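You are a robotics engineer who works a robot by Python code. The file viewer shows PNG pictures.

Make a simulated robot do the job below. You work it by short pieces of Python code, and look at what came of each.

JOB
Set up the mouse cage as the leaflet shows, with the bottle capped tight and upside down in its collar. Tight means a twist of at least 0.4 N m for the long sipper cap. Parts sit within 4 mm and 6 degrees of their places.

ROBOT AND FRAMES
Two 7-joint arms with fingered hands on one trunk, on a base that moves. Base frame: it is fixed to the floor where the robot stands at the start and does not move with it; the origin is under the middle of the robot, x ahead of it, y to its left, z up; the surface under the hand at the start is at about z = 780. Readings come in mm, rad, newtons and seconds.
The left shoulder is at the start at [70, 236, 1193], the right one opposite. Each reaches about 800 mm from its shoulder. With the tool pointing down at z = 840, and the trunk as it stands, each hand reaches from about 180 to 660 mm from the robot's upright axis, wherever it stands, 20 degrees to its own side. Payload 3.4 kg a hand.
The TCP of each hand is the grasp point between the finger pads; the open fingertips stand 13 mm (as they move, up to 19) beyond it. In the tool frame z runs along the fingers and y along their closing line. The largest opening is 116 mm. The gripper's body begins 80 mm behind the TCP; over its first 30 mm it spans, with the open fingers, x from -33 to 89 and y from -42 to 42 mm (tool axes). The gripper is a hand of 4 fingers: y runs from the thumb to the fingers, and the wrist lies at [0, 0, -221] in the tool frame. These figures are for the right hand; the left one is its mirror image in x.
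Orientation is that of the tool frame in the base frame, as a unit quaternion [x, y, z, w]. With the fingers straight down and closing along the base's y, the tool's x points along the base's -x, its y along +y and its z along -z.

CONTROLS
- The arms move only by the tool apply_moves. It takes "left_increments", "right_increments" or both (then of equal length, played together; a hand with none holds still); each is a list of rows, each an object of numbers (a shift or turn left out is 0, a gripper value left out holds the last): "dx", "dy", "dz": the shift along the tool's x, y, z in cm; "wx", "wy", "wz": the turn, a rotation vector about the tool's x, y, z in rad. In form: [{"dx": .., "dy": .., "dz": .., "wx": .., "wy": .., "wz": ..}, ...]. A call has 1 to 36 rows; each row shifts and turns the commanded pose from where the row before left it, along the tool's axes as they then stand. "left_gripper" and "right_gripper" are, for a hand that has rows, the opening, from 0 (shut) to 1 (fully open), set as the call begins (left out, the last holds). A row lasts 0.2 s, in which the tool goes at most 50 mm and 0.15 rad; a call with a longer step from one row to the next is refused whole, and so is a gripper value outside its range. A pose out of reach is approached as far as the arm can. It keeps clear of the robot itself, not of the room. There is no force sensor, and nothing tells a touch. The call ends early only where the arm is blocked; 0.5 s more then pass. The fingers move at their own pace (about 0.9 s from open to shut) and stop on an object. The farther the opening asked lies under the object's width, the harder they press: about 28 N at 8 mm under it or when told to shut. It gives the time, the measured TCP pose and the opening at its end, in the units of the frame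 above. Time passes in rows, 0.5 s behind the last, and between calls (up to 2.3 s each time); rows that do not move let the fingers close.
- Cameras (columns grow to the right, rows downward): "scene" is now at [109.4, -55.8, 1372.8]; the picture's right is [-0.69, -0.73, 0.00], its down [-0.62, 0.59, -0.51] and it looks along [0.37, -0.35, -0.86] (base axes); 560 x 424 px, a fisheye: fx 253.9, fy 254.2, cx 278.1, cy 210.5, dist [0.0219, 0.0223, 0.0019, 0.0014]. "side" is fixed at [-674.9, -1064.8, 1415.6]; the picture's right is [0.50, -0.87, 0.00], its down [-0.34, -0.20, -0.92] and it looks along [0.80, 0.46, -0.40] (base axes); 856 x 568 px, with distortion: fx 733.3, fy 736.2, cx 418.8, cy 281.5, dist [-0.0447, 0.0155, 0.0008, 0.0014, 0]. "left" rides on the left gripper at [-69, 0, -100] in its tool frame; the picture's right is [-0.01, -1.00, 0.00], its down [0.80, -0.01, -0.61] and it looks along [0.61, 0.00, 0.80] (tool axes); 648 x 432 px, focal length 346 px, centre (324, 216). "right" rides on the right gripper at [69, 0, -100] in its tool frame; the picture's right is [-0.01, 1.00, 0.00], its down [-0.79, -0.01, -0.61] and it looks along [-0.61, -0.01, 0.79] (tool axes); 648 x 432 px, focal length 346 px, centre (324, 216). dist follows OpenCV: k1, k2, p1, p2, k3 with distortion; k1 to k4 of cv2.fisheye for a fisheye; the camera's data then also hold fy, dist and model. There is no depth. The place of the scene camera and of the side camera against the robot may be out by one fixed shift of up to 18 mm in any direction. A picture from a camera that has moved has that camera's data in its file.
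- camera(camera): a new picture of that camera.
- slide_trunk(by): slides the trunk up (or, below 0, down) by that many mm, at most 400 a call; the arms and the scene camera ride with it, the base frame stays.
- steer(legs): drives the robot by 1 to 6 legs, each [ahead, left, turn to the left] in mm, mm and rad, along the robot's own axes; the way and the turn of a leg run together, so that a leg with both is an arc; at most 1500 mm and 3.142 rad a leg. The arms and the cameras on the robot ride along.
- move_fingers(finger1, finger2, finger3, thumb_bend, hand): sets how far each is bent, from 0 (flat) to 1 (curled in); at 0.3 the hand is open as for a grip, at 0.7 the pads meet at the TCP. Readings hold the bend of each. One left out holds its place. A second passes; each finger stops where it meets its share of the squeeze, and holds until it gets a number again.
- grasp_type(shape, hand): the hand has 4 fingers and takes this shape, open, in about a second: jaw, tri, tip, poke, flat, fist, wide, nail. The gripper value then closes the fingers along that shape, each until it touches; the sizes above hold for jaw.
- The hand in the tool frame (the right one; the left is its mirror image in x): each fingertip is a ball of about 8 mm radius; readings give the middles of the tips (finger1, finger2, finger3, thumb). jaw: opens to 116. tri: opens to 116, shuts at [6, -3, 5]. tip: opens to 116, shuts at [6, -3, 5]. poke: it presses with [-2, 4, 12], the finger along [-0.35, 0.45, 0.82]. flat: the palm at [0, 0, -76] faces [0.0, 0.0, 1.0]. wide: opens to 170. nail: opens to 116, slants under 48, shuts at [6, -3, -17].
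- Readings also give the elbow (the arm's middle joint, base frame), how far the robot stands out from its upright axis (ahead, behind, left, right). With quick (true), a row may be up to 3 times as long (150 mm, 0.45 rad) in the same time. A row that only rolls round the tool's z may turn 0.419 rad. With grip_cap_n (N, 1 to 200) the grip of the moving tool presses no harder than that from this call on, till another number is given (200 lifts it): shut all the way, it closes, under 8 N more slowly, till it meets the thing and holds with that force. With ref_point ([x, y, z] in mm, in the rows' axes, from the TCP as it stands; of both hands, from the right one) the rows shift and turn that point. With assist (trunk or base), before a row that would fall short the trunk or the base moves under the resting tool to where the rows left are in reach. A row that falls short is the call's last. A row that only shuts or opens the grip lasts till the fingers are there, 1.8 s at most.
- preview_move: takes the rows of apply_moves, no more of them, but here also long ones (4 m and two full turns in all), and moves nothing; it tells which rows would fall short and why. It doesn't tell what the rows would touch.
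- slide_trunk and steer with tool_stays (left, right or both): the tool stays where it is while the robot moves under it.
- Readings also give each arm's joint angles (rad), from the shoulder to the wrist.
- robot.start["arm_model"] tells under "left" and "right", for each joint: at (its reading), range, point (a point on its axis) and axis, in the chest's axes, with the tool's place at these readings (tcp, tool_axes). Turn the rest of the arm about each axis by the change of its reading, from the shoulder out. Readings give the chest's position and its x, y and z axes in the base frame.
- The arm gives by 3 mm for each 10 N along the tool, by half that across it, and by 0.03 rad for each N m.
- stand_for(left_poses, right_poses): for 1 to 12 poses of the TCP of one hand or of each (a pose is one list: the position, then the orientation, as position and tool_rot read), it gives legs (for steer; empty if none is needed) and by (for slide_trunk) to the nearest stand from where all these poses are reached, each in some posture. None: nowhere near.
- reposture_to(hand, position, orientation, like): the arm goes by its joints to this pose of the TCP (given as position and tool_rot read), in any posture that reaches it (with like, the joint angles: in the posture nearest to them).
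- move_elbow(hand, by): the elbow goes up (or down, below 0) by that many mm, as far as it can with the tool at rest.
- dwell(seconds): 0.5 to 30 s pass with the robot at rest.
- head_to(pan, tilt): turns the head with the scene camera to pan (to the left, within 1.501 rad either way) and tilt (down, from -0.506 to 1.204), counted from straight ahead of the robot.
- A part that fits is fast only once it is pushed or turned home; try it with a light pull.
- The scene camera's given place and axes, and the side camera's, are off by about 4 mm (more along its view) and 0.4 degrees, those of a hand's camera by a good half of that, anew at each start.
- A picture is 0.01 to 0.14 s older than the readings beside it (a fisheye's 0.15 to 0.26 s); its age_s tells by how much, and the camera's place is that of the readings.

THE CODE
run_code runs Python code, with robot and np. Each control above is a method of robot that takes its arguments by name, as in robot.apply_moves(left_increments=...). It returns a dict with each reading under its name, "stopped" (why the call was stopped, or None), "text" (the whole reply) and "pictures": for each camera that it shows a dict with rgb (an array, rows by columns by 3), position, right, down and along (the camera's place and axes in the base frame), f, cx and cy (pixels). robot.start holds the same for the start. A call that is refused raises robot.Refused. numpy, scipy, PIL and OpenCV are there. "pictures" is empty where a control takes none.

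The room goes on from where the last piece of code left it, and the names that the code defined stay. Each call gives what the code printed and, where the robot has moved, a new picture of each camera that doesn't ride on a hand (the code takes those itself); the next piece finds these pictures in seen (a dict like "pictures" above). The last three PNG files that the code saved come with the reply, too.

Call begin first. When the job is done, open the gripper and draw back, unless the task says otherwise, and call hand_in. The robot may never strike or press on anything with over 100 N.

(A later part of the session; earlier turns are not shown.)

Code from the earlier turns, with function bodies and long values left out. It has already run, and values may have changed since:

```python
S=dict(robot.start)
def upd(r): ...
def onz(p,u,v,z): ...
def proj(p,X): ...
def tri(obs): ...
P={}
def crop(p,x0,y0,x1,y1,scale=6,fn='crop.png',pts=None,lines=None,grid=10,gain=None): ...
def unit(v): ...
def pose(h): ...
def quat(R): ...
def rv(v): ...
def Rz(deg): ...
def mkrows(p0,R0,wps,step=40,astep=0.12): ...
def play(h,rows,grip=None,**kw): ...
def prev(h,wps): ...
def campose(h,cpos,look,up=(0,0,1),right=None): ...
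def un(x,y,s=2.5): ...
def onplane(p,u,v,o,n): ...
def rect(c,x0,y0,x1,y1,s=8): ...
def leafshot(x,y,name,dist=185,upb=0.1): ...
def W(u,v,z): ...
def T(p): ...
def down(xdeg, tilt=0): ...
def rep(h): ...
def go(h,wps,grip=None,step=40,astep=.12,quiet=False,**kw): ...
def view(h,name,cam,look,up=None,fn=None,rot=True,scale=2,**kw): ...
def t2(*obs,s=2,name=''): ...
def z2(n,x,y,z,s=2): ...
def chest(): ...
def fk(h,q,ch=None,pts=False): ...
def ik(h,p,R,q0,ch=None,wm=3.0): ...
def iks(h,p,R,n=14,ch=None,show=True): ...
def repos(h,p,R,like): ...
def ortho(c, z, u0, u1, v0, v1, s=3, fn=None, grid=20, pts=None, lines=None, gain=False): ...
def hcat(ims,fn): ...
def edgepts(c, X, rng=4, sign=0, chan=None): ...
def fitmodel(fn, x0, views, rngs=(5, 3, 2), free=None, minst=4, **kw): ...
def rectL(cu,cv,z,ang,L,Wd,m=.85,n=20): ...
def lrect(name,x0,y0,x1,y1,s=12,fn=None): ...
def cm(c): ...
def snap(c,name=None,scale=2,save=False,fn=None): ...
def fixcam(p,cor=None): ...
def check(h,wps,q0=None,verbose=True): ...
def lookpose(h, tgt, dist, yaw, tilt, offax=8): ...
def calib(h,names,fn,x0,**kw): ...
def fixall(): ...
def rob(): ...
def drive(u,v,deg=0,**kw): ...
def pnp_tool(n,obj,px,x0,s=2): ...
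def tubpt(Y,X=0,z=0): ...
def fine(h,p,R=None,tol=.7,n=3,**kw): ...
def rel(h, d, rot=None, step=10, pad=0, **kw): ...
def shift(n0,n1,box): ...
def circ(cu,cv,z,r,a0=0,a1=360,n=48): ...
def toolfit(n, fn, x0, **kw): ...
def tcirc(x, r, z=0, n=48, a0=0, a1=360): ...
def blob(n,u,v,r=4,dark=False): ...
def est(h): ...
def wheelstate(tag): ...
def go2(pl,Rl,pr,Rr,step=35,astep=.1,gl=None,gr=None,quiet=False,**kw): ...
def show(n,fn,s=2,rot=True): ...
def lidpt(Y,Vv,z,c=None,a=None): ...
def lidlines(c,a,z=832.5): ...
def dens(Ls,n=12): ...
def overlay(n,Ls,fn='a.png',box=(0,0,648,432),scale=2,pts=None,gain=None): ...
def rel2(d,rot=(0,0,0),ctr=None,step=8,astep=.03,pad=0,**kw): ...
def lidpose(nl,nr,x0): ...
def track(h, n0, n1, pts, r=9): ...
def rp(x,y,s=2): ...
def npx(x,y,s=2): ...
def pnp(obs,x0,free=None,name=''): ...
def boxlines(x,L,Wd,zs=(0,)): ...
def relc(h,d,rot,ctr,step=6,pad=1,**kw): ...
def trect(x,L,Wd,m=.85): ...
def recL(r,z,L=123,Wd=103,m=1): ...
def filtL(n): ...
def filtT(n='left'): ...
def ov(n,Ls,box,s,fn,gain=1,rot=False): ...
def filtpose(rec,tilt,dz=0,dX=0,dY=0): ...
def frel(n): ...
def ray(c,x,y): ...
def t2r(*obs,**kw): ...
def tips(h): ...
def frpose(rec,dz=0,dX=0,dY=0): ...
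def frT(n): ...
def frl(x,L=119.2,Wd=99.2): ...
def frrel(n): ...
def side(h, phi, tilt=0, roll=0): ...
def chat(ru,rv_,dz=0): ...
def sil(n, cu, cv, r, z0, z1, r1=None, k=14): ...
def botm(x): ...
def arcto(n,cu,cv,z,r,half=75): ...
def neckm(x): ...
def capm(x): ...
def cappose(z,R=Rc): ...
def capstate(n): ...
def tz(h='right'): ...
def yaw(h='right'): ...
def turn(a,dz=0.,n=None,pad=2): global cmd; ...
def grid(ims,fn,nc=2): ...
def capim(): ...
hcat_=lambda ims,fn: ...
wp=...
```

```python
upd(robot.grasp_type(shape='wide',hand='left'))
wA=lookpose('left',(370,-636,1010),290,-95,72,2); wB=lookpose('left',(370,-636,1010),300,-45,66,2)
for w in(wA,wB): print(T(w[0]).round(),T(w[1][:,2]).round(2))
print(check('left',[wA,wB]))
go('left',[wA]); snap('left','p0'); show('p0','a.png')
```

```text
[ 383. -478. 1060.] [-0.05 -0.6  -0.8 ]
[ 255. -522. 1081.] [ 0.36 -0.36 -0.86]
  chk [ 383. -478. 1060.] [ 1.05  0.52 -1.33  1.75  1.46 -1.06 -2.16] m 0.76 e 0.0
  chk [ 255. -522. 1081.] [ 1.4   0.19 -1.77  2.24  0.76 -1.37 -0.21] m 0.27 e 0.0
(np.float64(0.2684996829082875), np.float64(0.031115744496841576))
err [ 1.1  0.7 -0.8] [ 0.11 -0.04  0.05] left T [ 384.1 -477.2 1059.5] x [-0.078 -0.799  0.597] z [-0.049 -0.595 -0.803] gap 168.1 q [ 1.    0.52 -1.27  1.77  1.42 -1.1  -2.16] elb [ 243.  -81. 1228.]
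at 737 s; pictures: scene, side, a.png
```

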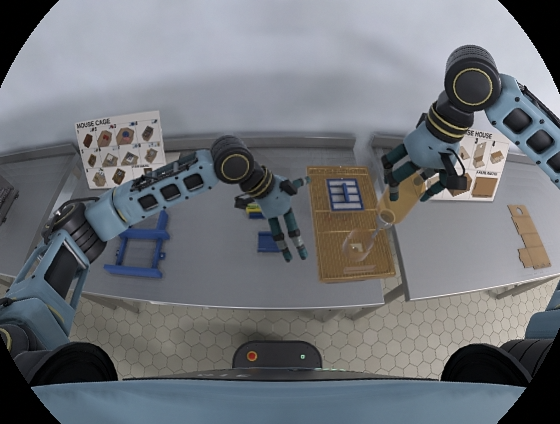

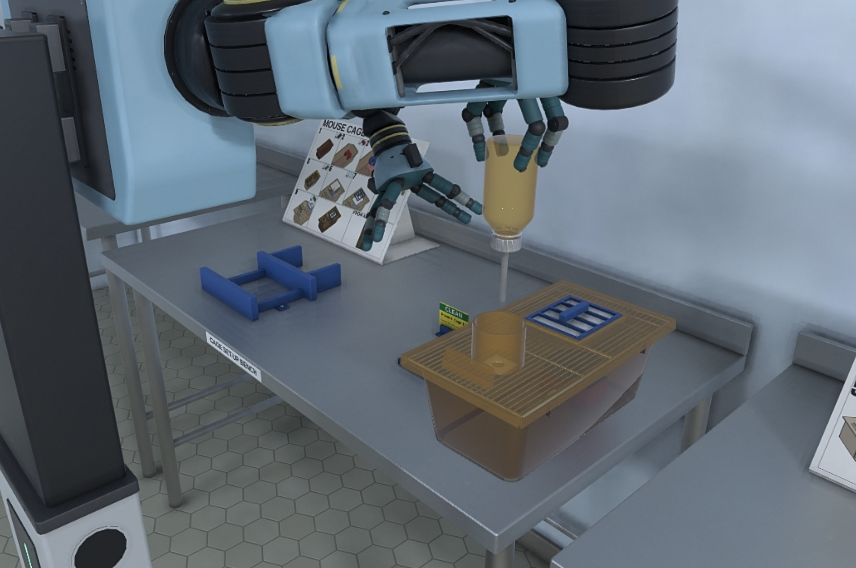

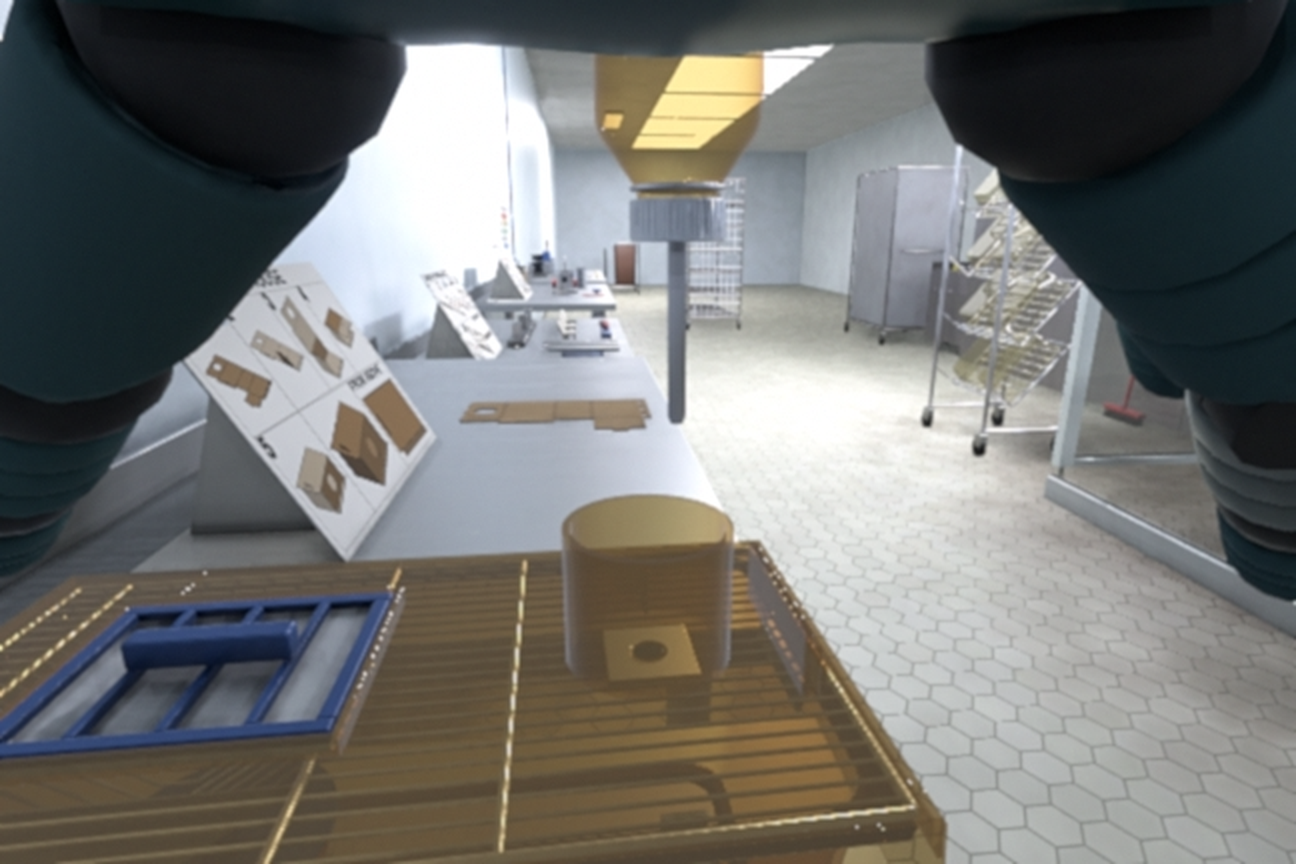

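```python
go('right',(W(370.5,-636,1196),down(180)),step=10); fine('right',W(370.5,-636,1196),down(180),n=1)
snap('left','p1'); snap('right','n1')
go('left',[wB]); snap('left','p2'); snap('right','n2')
ov('p1',[],(270,70,390,420),3,'x.png',gain=None)
hcat_([crop(P[n],260,70,390,420,3,'x.png') for n in('p1','p2')],'a.png')
ov('n2',[],(270,10,400,160),6,'b.png',gain=1)
```

```text
err [ 0.8 -2.  -0.2] [0.23 0.04 0.28] right T [ 371.3 -638.  1195.8] x [-1.    -0.005  0.001] z [-0.001  0.004 -1.   ] gap 44.3 q [ 1.68  1.03 -1.48  2.07  1.71 -1.7  -0.52] elb [ 194. -883. 1374.]
fine err [-0.2  0.4  0.1] [-0.13  0.09 -0.31]
err [-1.2  0.4  1.4] [0.26 0.06 0.15] left T [ 253.8 -521.8 1082.1] x [ 0.604 -0.614  0.508] z [ 0.363 -0.355 -0.862] gap 169.5 q [ 0.87  0.22 -1.46  2.26  0.5  -1.66 -0.59] elb [ 237. -158. 1181.]
at 741 s; pictures: scene, side, x.png, a.png, b.png
```

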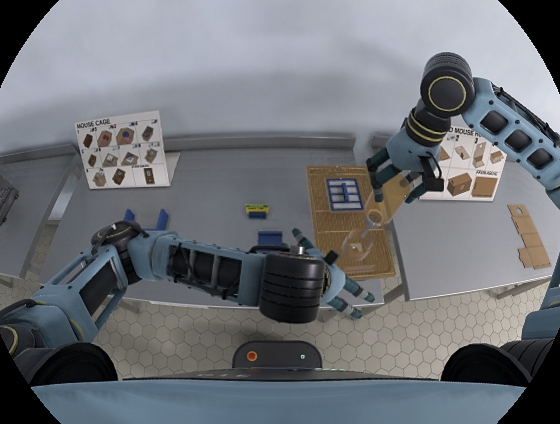

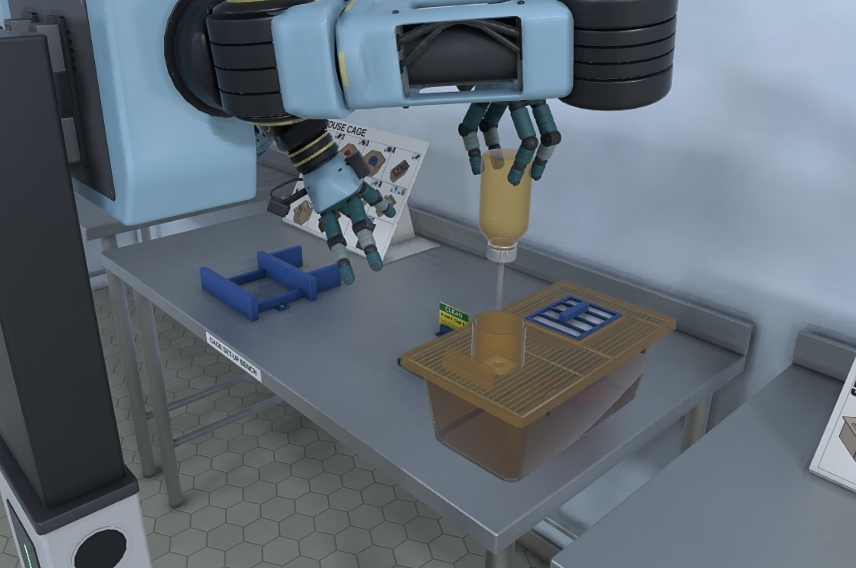

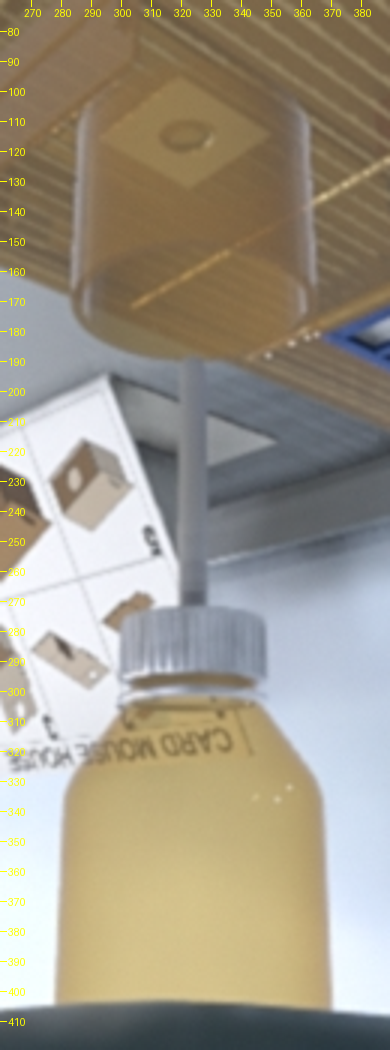

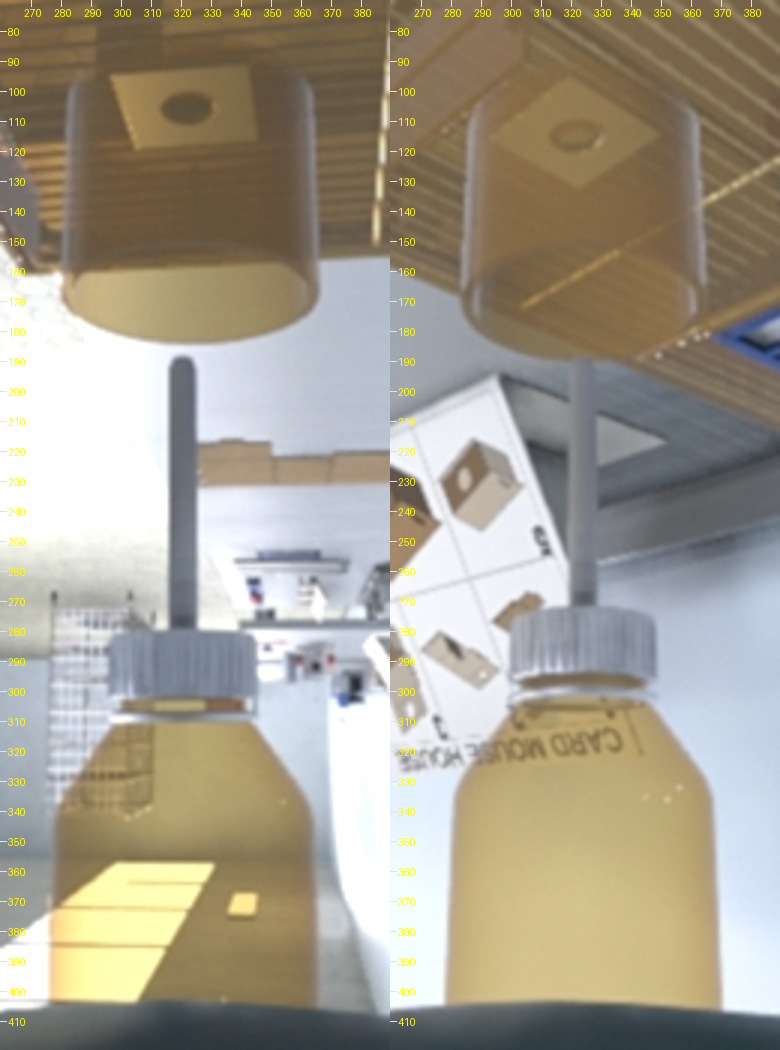

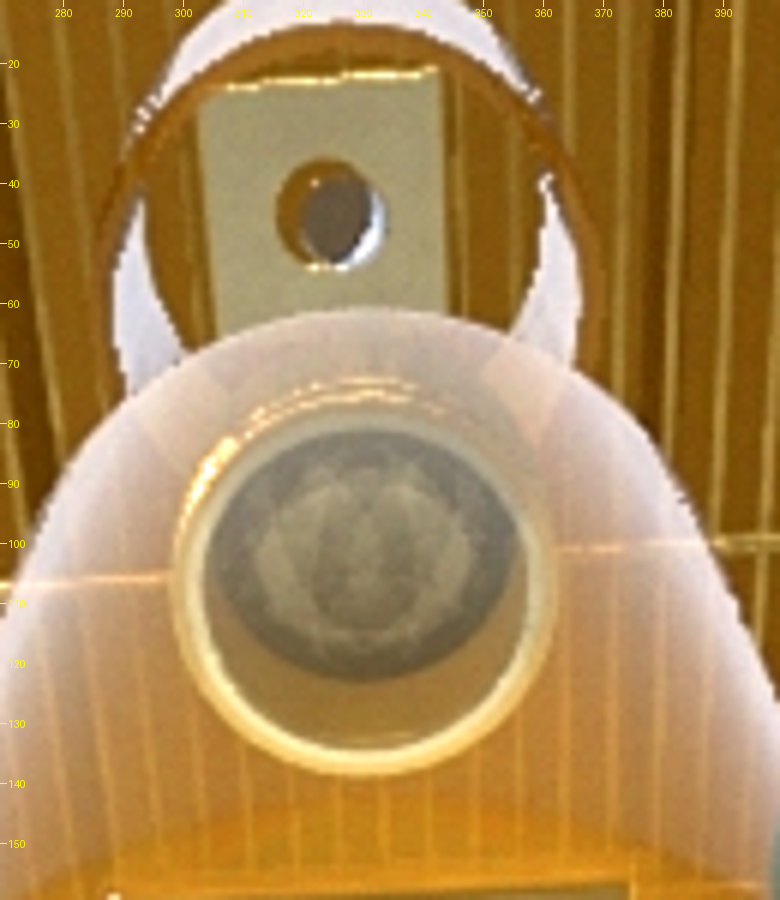

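```python
def cylfit(names,x0,r,z0,z1,free=(0,1),**kw):
    def m(x): return sum([sil(n,x[0],x[1],x[2],z0,z1) for n in names],[])
    return fitmodel(m,[x0[0],x0[1],r],[(n,[2*i,2*i+1]) for i,n in enumerate(names)],free=list(free),minst=2,**kw)
col=cylfit(['p1','p2'],(371,-636),36,945,978,free=(0,1,2),rngs=(4,3,2))
sp=cylfit(['p1','p2'],(370,-636),4,1012,1040,free=(0,1,2),rngs=(3,2,2))
cpp=cylfit(['p1','p2'],(370,-636),19.2,1082,1091,free=(0,1,2),rngs=(3,2,2))
bd=cylfit(['p1','p2'],(370,-636),31.3,1130,1160,free=(0,1,2),rngs=(3,2,2))
X,res=tri([(P['p1'],321.7,105.3),(P['p2'],321.8,114.8),(P['n2'],324,45.2)]); print('lid hole',T(X).round(1),res)
X,res=tri([(P['p1'],320.2,188.5),(P['p2'],323.8,188.5)]); print('tip',T(X).round(1),res)
print(T(onz(P['n2'],326.5,46.5,922.5)),T(P['n2']['tool'][0]),T(P['n2']['tool'][1][:,2]))
ov('n2',[circ(col[0],col[1],982,36),circ(col[0],col[1],922.5,7),circ(col[0],col[1],922.5,4)],(270,0,400,100),8,'a.png',gain=1)
```

```text
fit [ 372.49 -636.65   36.69] mad 0.13 {'p1': [-0.0, 0.1], 'p2': [0.1, -0.1]}
fit [ 370.26 -635.53    3.84] mad 0.15 {'p1': [-0.1, 0.1], 'p2': [0.1, -0.2]}
fit [ 370.08 -635.79   18.97] mad 0.09 {'p1': [0.0, -0.0], 'p2': [-0.0, 0.1]}
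fit [ 370.07 -636.28   31.66] mad 0.17 {'p1': [-0.2, 0.1], 'p2': [0.1, -0.0]}
lid hole [ 371.2 -638.6  918.5] [array([-0.2,  0.5]), array([-0.5, -0.7]), array([0.3, 0.9])]
tip [ 370.2 -635.1  999.4] [array([0.1, 0.3]), array([ 0. , -0.3])]
[ 370.708 -636.368  922.5  ] [ 369.33  -636.469 1195.396] [-0.002 -0.003 -1.   ]
at 741 s; pictures: a.png
```

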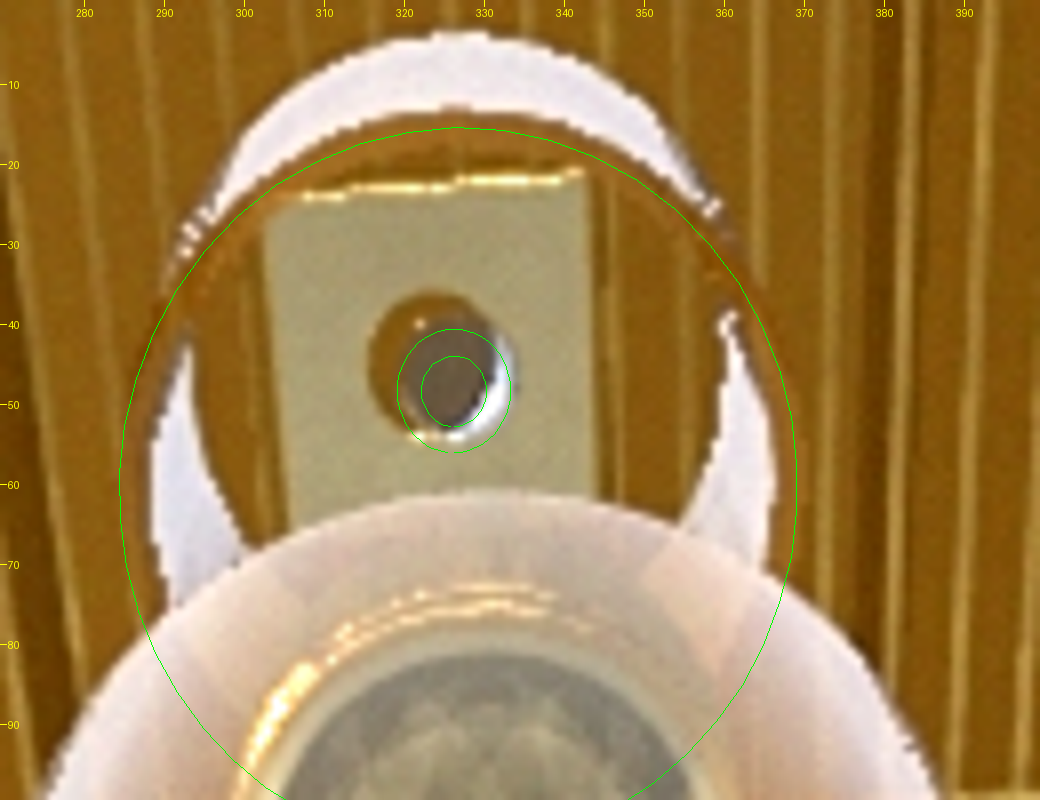

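```python
rel('right',(2.3,-0.2,0),rot=(-0.45,0,0),pad=1)
rel('right',(0,0,-68),step=12,pad=1)
snap('left','p3'); go('left',[wA]); snap('left','p4'); snap('right','n3')
col=cylfit(['p3','p4'],col[:2],36.6,945,978,rngs=(3,2,2))
sp=cylfit(['p3','p4'],(372.4,-636.8),3.9,940,975,rngs=(3,2,2))
cpp=cylfit(['p3','p4'],(372.4,-636.8),19,1012,1021,rngs=(3,2,2))
bd=cylfit(['p3','p4'],(372.4,-636.8),31.6,1058,1100,rngs=(3,2,2))
hcat_([crop(P[n],260,70,390,350,4,'x.png') for n in('p4','p3')],'a.png')
```

```text
rel [ 2.3 -0.2  0. ] -> [ 3.6  0.9 -0.9] at [ 373.2 -635.1 1195.2] rot [-0.45 -0.07  0.11] gap 44.3
rel [  0   0 -68] -> [ -0.9  -1.  -67.4] at [ 372.3 -636.2 1127.8] rot [0. 0. 0.] gap 44.4
err [ 2.5 -2.   0.8] [-0.16  0.03  0.1 ] left T [ 385.4 -479.9 1061.1] x [-0.076 -0.796  0.6  ] z [-0.049 -0.598 -0.8  ] gap 169.5 q [ 1.03  0.52 -1.29  1.77  1.44 -1.09 -2.15] elb [ 245.  -80. 1227.]
fit [ 372.44 -636.5    36.6 ] mad 0.23 {'p3': [0.2, -0.2], 'p4': [0.0, 0.0]}
fit [ 372.54 -635.5     3.9 ] mad 0.21 {'p3': [-0.1, -0.0], 'p4': [0.1, -0.1]}
fit [ 372.28 -638.14   19.  ] mad 0.12 {'p3': [0.0, -0.5], 'p4': [0.1, -0.1]}
fit [ 372.43 -635.81   31.6 ] mad 0.14 {'p3': [0.0, -0.0], 'p4': [0.2, -0.1]}
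at 747 s; pictures: scene, side, x.png, a.png
```

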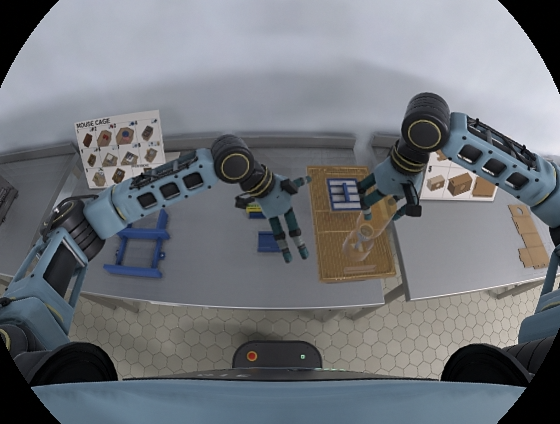

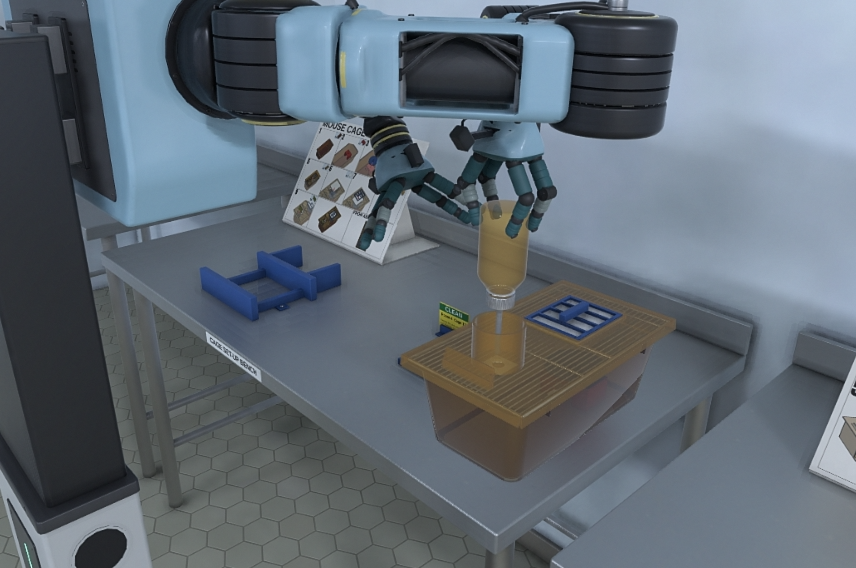

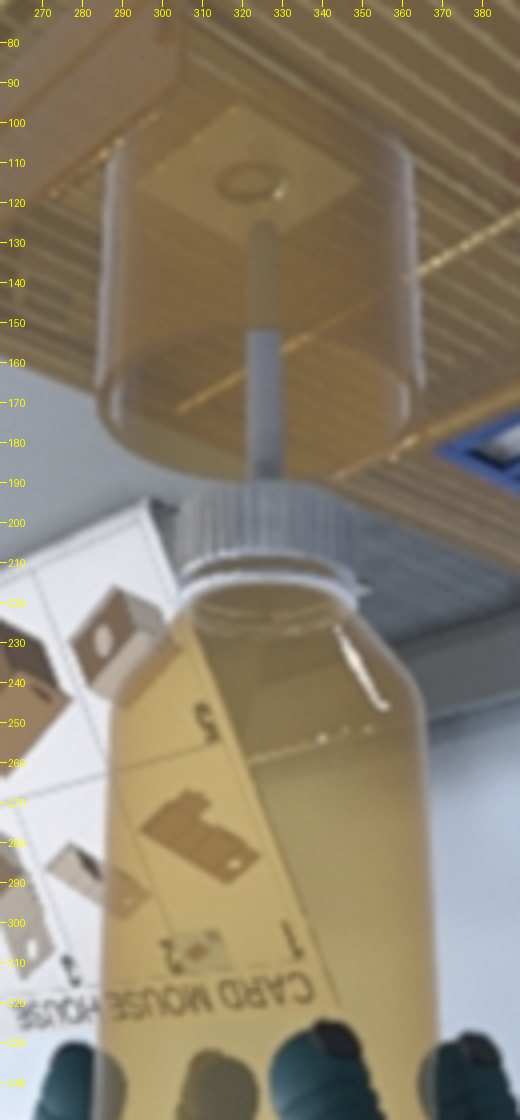

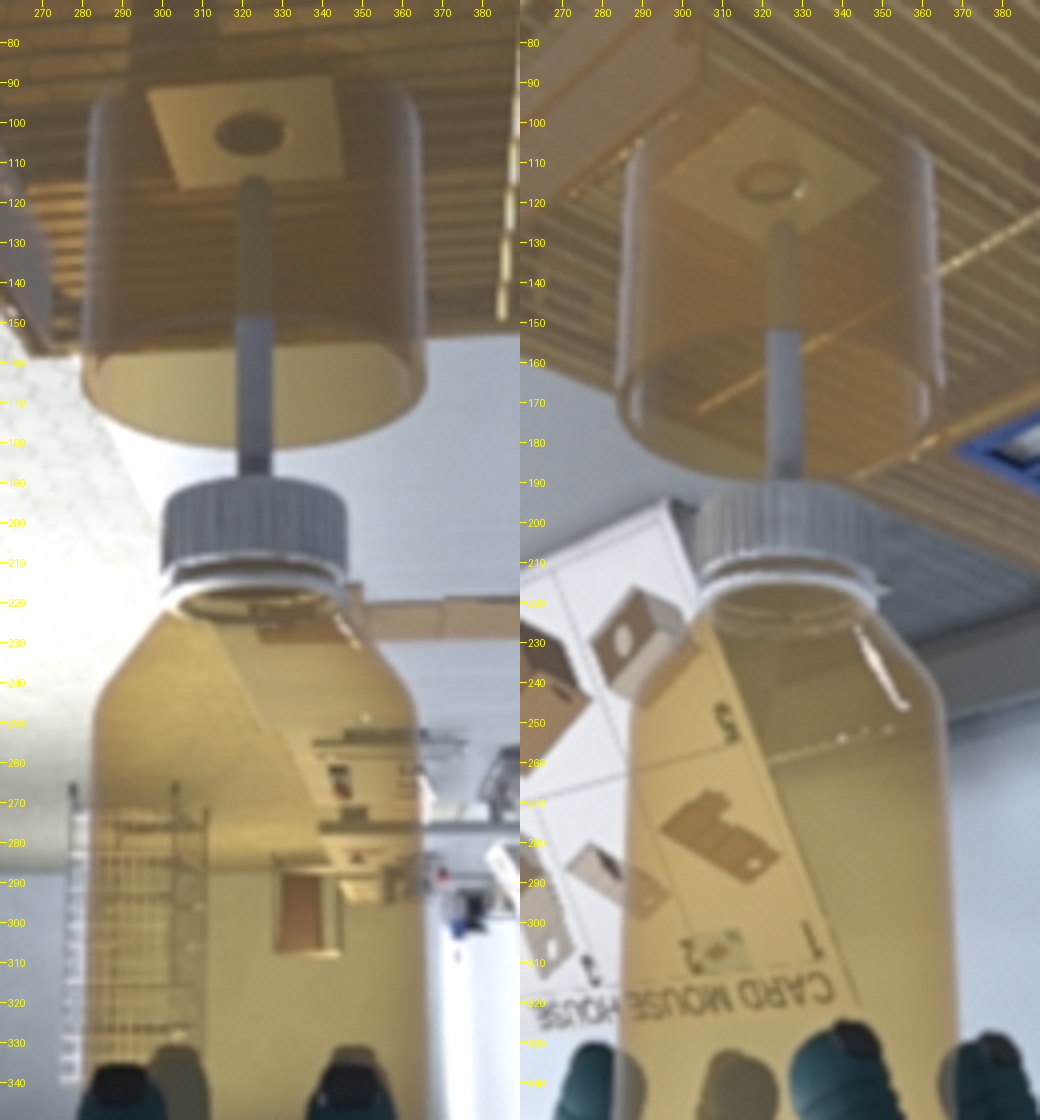

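```python
rel('right',(-0.3,-1.4,-4),step=2,pad=1)
zp=tz()[2]
for i in range(4):
    rel('right',(0,0,-4),step=2,pad=1); z_=tz()[2]; print(z_)
    if zp-z_<2: print('blocked?'); break
    zp=z_
snap('left','p5'); crop(P['p5'],260,40,390,330,4,'a.png')
```

```text
rel [-0.3 -1.4 -4. ] -> [-0.4 -1.  -3.2] at [ 372.1 -636.7 1124.9] rot [0. 0. 0.] gap 44.6
rel [ 0  0 -4] -> [ 0.1  0.9 -5.2] at [ 372.2 -635.8 1119.7] rot [0. 0. 0.] gap 44.6
1119.5
rel [ 0  0 -4] -> [-0.3  0.  -1.6] at [ 371.9 -635.8 1118.1] rot [0. 0. 0.] gap 44.6
1117.2
rel [ 0  0 -4] -> [ 0.2  0.1 -5.6] at [ 372.1 -635.7 1112.5] rot [0. 0. 0.] gap 44.5
1111.7
rel [ 0  0 -4] -> [-0.  -0.9 -3.2] at [ 372.1 -636.7 1109.3] rot [0. 0. 0.] gap 44.5
1108.1
at 754 s; pictures: scene, side, a.png
```

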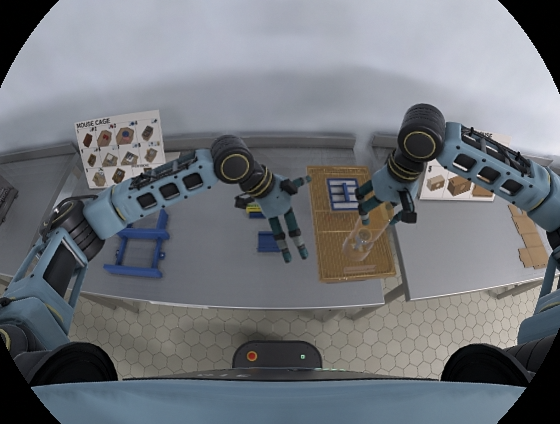

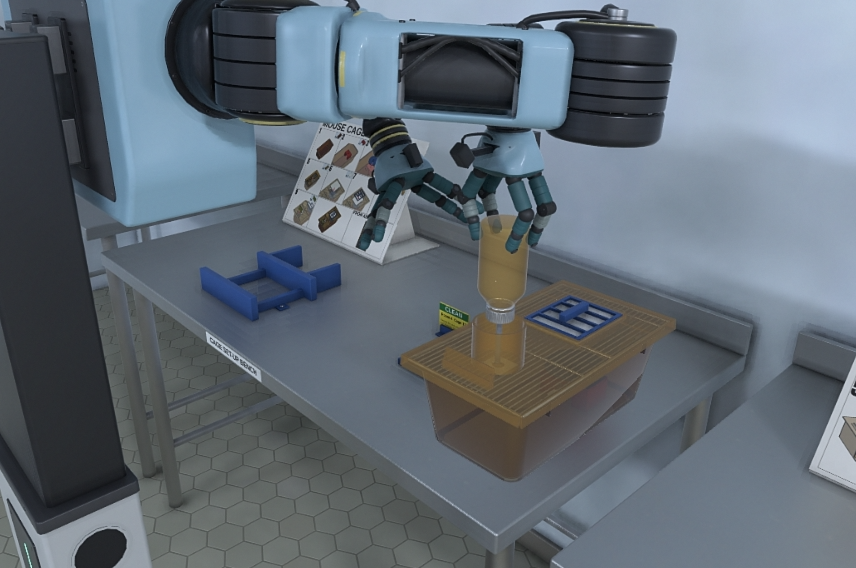

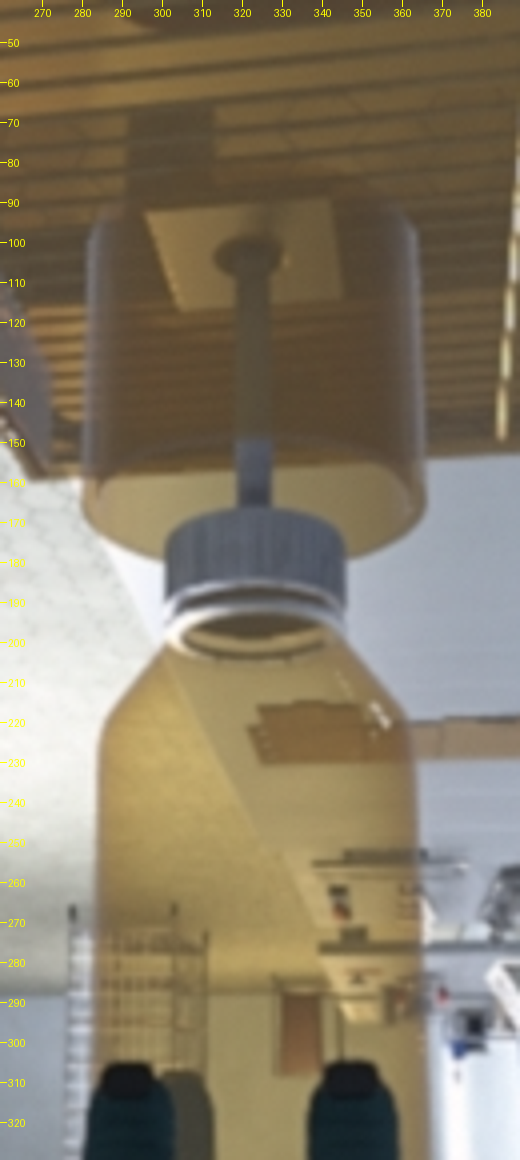

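```python
rel('right',(0,0,-22),step=5,pad=1); rel('right',(0,0,-20),step=5,pad=1)
zp=tz()[2]; print(zp)
for i in range(10):
    d=4 if zp>1049 else 2
    rel('right',(0,0,-d),step=2,pad=1); z_=tz()[2]; print(z_)
    if zp-z_<0.25*d: print('stopped'); break
    zp=z_
snap('left','p6'); crop(P['p6'],240,30,410,300,4,'a.png')
```

```text
rel [  0   0 -22] -> [ -0.5  -0.5 -22.5] at [ 371.6 -637.2 1086.8] rot [0. 0. 0.] gap 44.5
rel [  0   0 -20] -> [  0.6  -0.3 -21.6] at [ 372.2 -637.5 1065.2] rot [0. 0. 0.] gap 44.5
1064.8
rel [ 0  0 -4] -> [ 0.  -0.7 -3.1] at [ 372.3 -638.2 1062.1] rot [0. 0. 0.] gap 44.5
1061.2
rel [ 0  0 -4] -> [ 0.8  0.6 -3.8] at [ 373.  -637.6 1058.3] rot [0. 0. 0.] gap 44.5
1057.3
rel [ 0  0 -4] -> [-0.6  1.3 -4.2] at [ 372.4 -636.4 1054.1] rot [0. 0. 0.] gap 44.5
1054.0
rel [ 0  0 -4] -> [-0.3 -0.3 -3.6] at [ 372.1 -636.7 1050.5] rot [0. 0. 0.] gap 44.5
1050.6
rel [ 0  0 -4] -> [-0.  -0.9 -4.2] at [ 372.  -637.5 1046.3] rot [0. 0. 0.] gap 44.5
1045.9
rel [ 0  0 -2] -> [ 0.5  0.8 -2.4] at [ 372.5 -636.7 1043.9] rot [0. 0. 0.] gap 44.5
1044.1
rel [ 0  0 -2] -> [-0.4 -0.1 -2.2] at [ 372.1 -636.9 1041.7] rot [0. 0. 0.] gap 44.5
1041.6
rel [ 0  0 -2] -> [ 0.  -0.4 -0.5] at [ 372.2 -637.3 1041.2] rot [ 0.02 -0.11  0.  ] gap 44.5
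1041.2
stopped
at 766 s; pictures: scene, side, a.png
```

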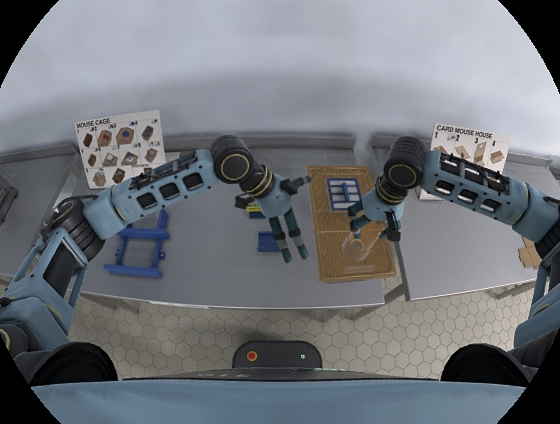

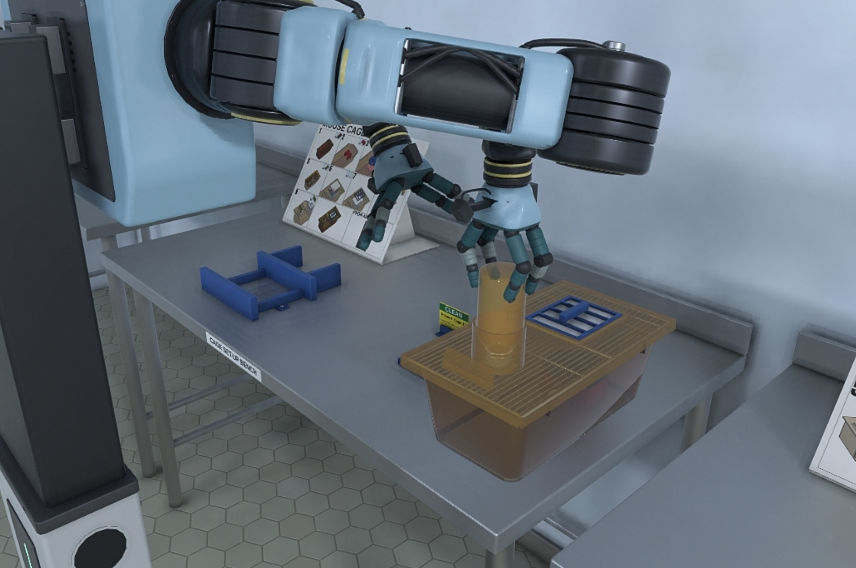

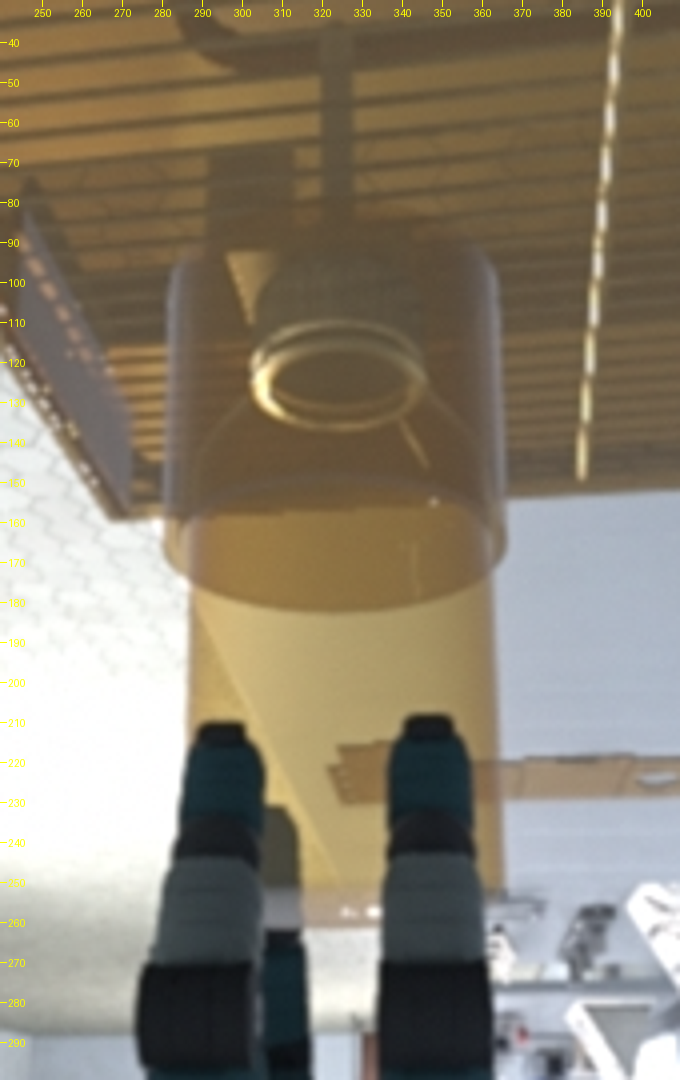

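```python
rel('right',(-0.5,0,-2),pad=1); print(tz()); rel('right',(0,0,2.5),pad=1)
play('right',[dict(dx=0)]*4,0.75); rep('right')
rel('right',(0,0,70),step=12)
snap('left','p7'); show('p7','a.png'); snap('right','n4'); show('n4','b.png')
```

```text
rel [-0.5  0.  -2. ] -> [0.1 0.3 0.5] at [ 372.3 -636.9 1041.7] rot [-0.21 -0.15 -0.11] gap 44.6
[ 372.  -636.5 1040.5]
rel [0.  0.  2.5] -> [-0.3 -0.2  0.1] at [ 371.9 -637.2 1041.8] rot [0.11 0.02 0.  ] gap 44.6
right T [ 372.1 -637.  1041.2] x [-1.     0.003  0.002] z [-0.002 -0.012 -1.   ] gap 87.9 q [ 1.38  1.01 -1.64  2.04  1.36 -1.42 -0.51] elb [ 199. -879. 1316.]
rel [ 0  0 70] -> [ 0.1  1.  69.4] at [ 372.2 -636.  1110.6] rot [ 0.11  0.02 -0.  ] gap 87.9
at 772 s; pictures: scene, side, a.png, b.png
```

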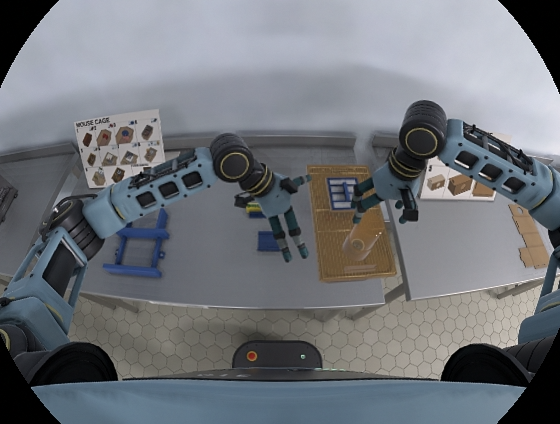

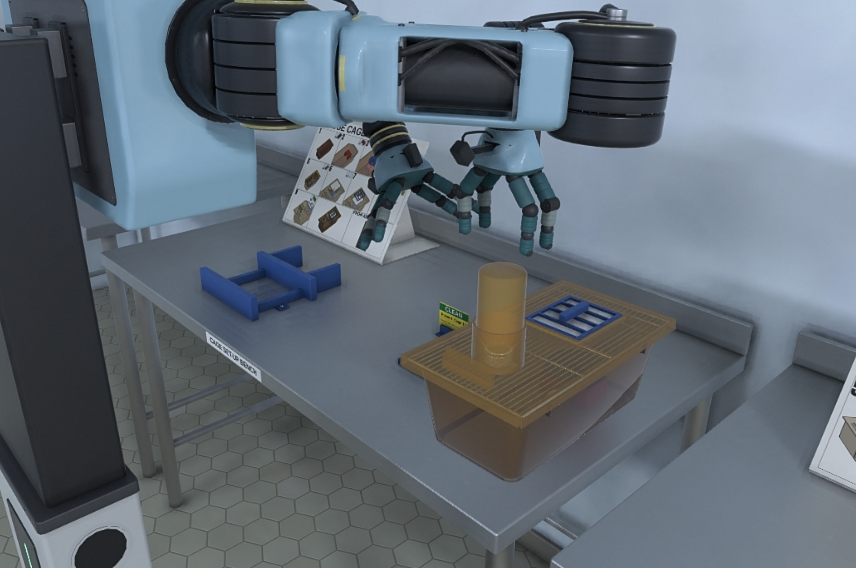

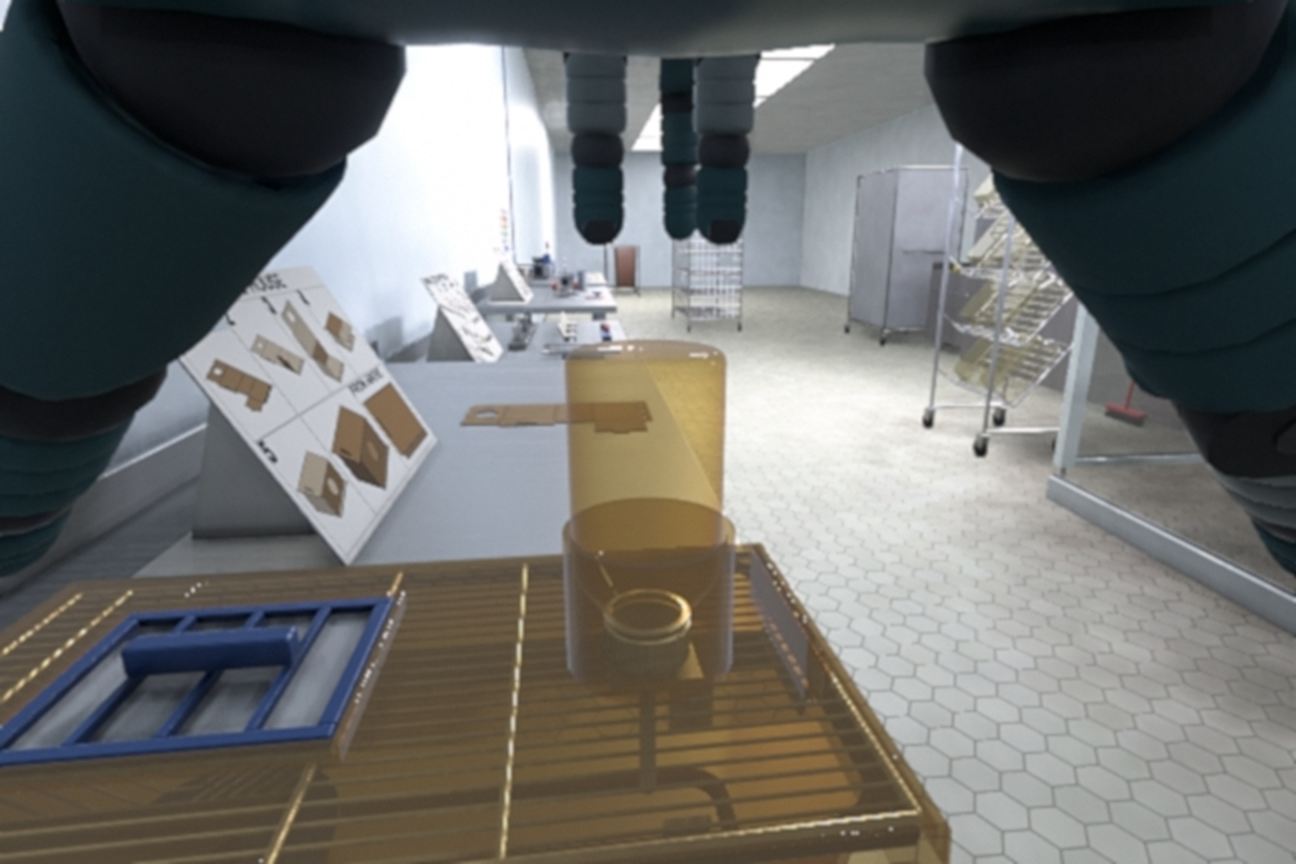

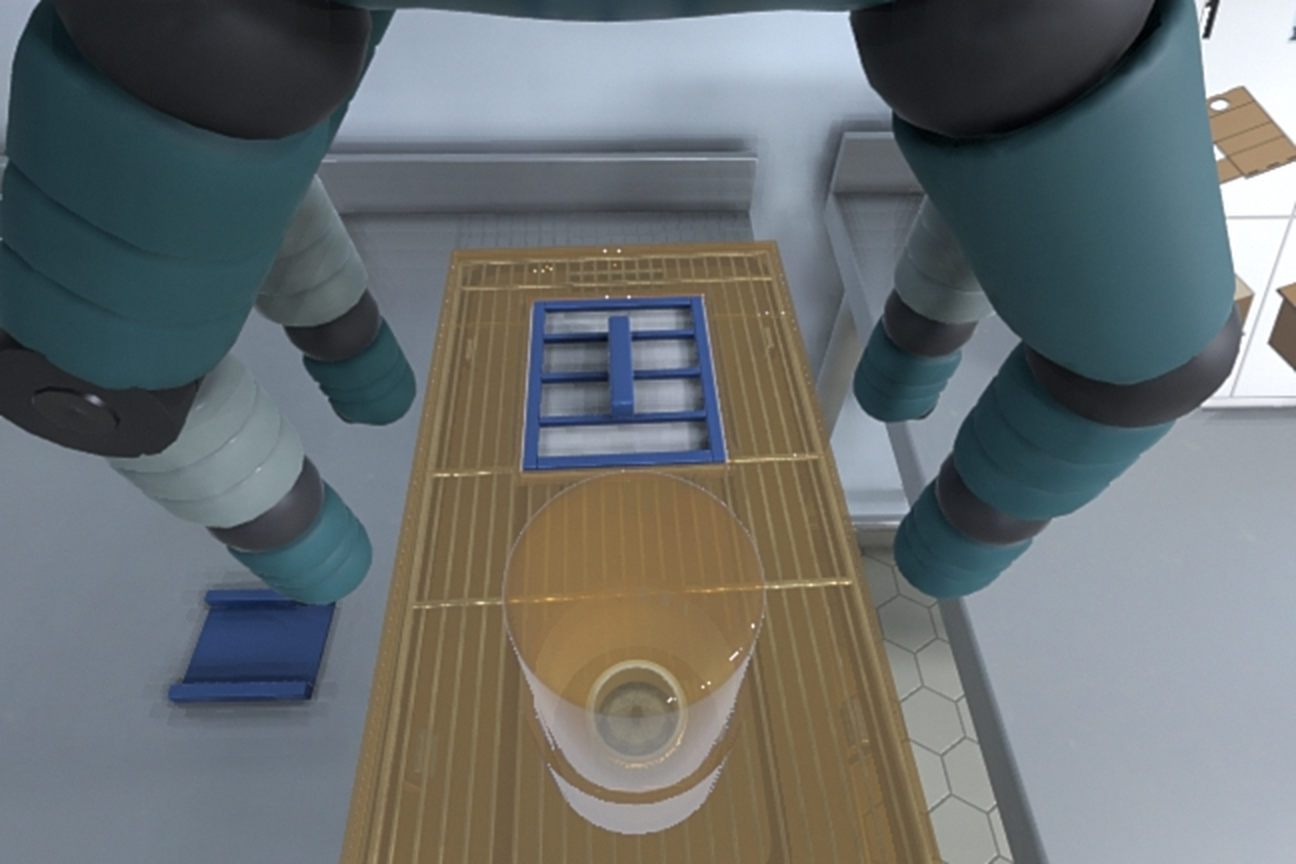

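```python
go('right',[(W(372,-640,1200),down(180)),(W(380,-830,1215),down(180))])
go('left',[(W(400,-330,1170),down(-60))])
upd(robot.grasp_type(shape='jaw',hand='left'))
upd(robot.slide_trunk(by=-160)); drive(10,-450); rep('left'); rep('right')
w1=lookpose('left',(569,-352,820),190,-10,55,2); print(T(w1[0]).round(),check('left',[w1]))
go('left',w1); snap('left','d0'); show('d0','a.png')
```

```text
err [-0.6 -2.1 -0.6] [ 0.32  0.17 -0.19] right T [ 379.4 -832.1 1214.4] x [-1.     0.003  0.003] z [-0.003  0.006 -1.   ] gap 87.9 q [ 1.59  1.43 -1.34  1.86  1.65 -1.8  -1.12] elb [  98. -930. 1363.]
err [-0.2  0.1  0.2] [-0.54  0.2   0.1 ] left T [ 399.8 -329.9 1170.2] x [ 0.502 -0.865  0.006] z [-0.004 -0.009 -1.   ] gap 168.7 q [ 1.42  0.6  -1.27  1.84  1.51 -1.8  -1.4 ] elb [ 267.  -60. 1323.]
robot [   8.7 -450.1    0.5] [519.0, 263.0, 434.0, 565.0]
left T [ 447.7 -347.8 1009.7] x [ 0.499 -0.867  0.003] z [-0.001 -0.004 -1.   ] gap 116.0 q [ 1.44  0.6  -1.29  1.84  1.52 -1.79 -1.4 ] elb [ 313.  -81. 1167.]
right T [ 427.7 -849.1 1057.2] x [-1.     0.005 -0.002] z [ 0.002 -0.002 -1.   ] gap 87.9 q [ 1.64  1.42 -1.38  1.85  1.66 -1.82 -1.12] elb [ 149. -951. 1199.]
  chk [ 515. -343.  857.] [ 1.19  0.65 -1.51  1.81  0.94 -1.29 -0.54] m 0.71 e 0.0
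[ 515. -343.  857.] (np.float64(0.5947948891235708), np.float64(0.008068554055792978))
err [ 0.6  0.3 -1.8] [-0.11 -0.06  0.07] left T [ 515.2 -342.9  855.4] x [ 0.925 -0.17   0.339] z [ 0.334 -0.058 -0.941] gap 116.0 q [ 1.1   0.65 -1.41  1.82  0.89 -1.34 -0.58] elb [ 288.  -67. 1088.]
at 783 s; pictures: scene, side, a.png
```

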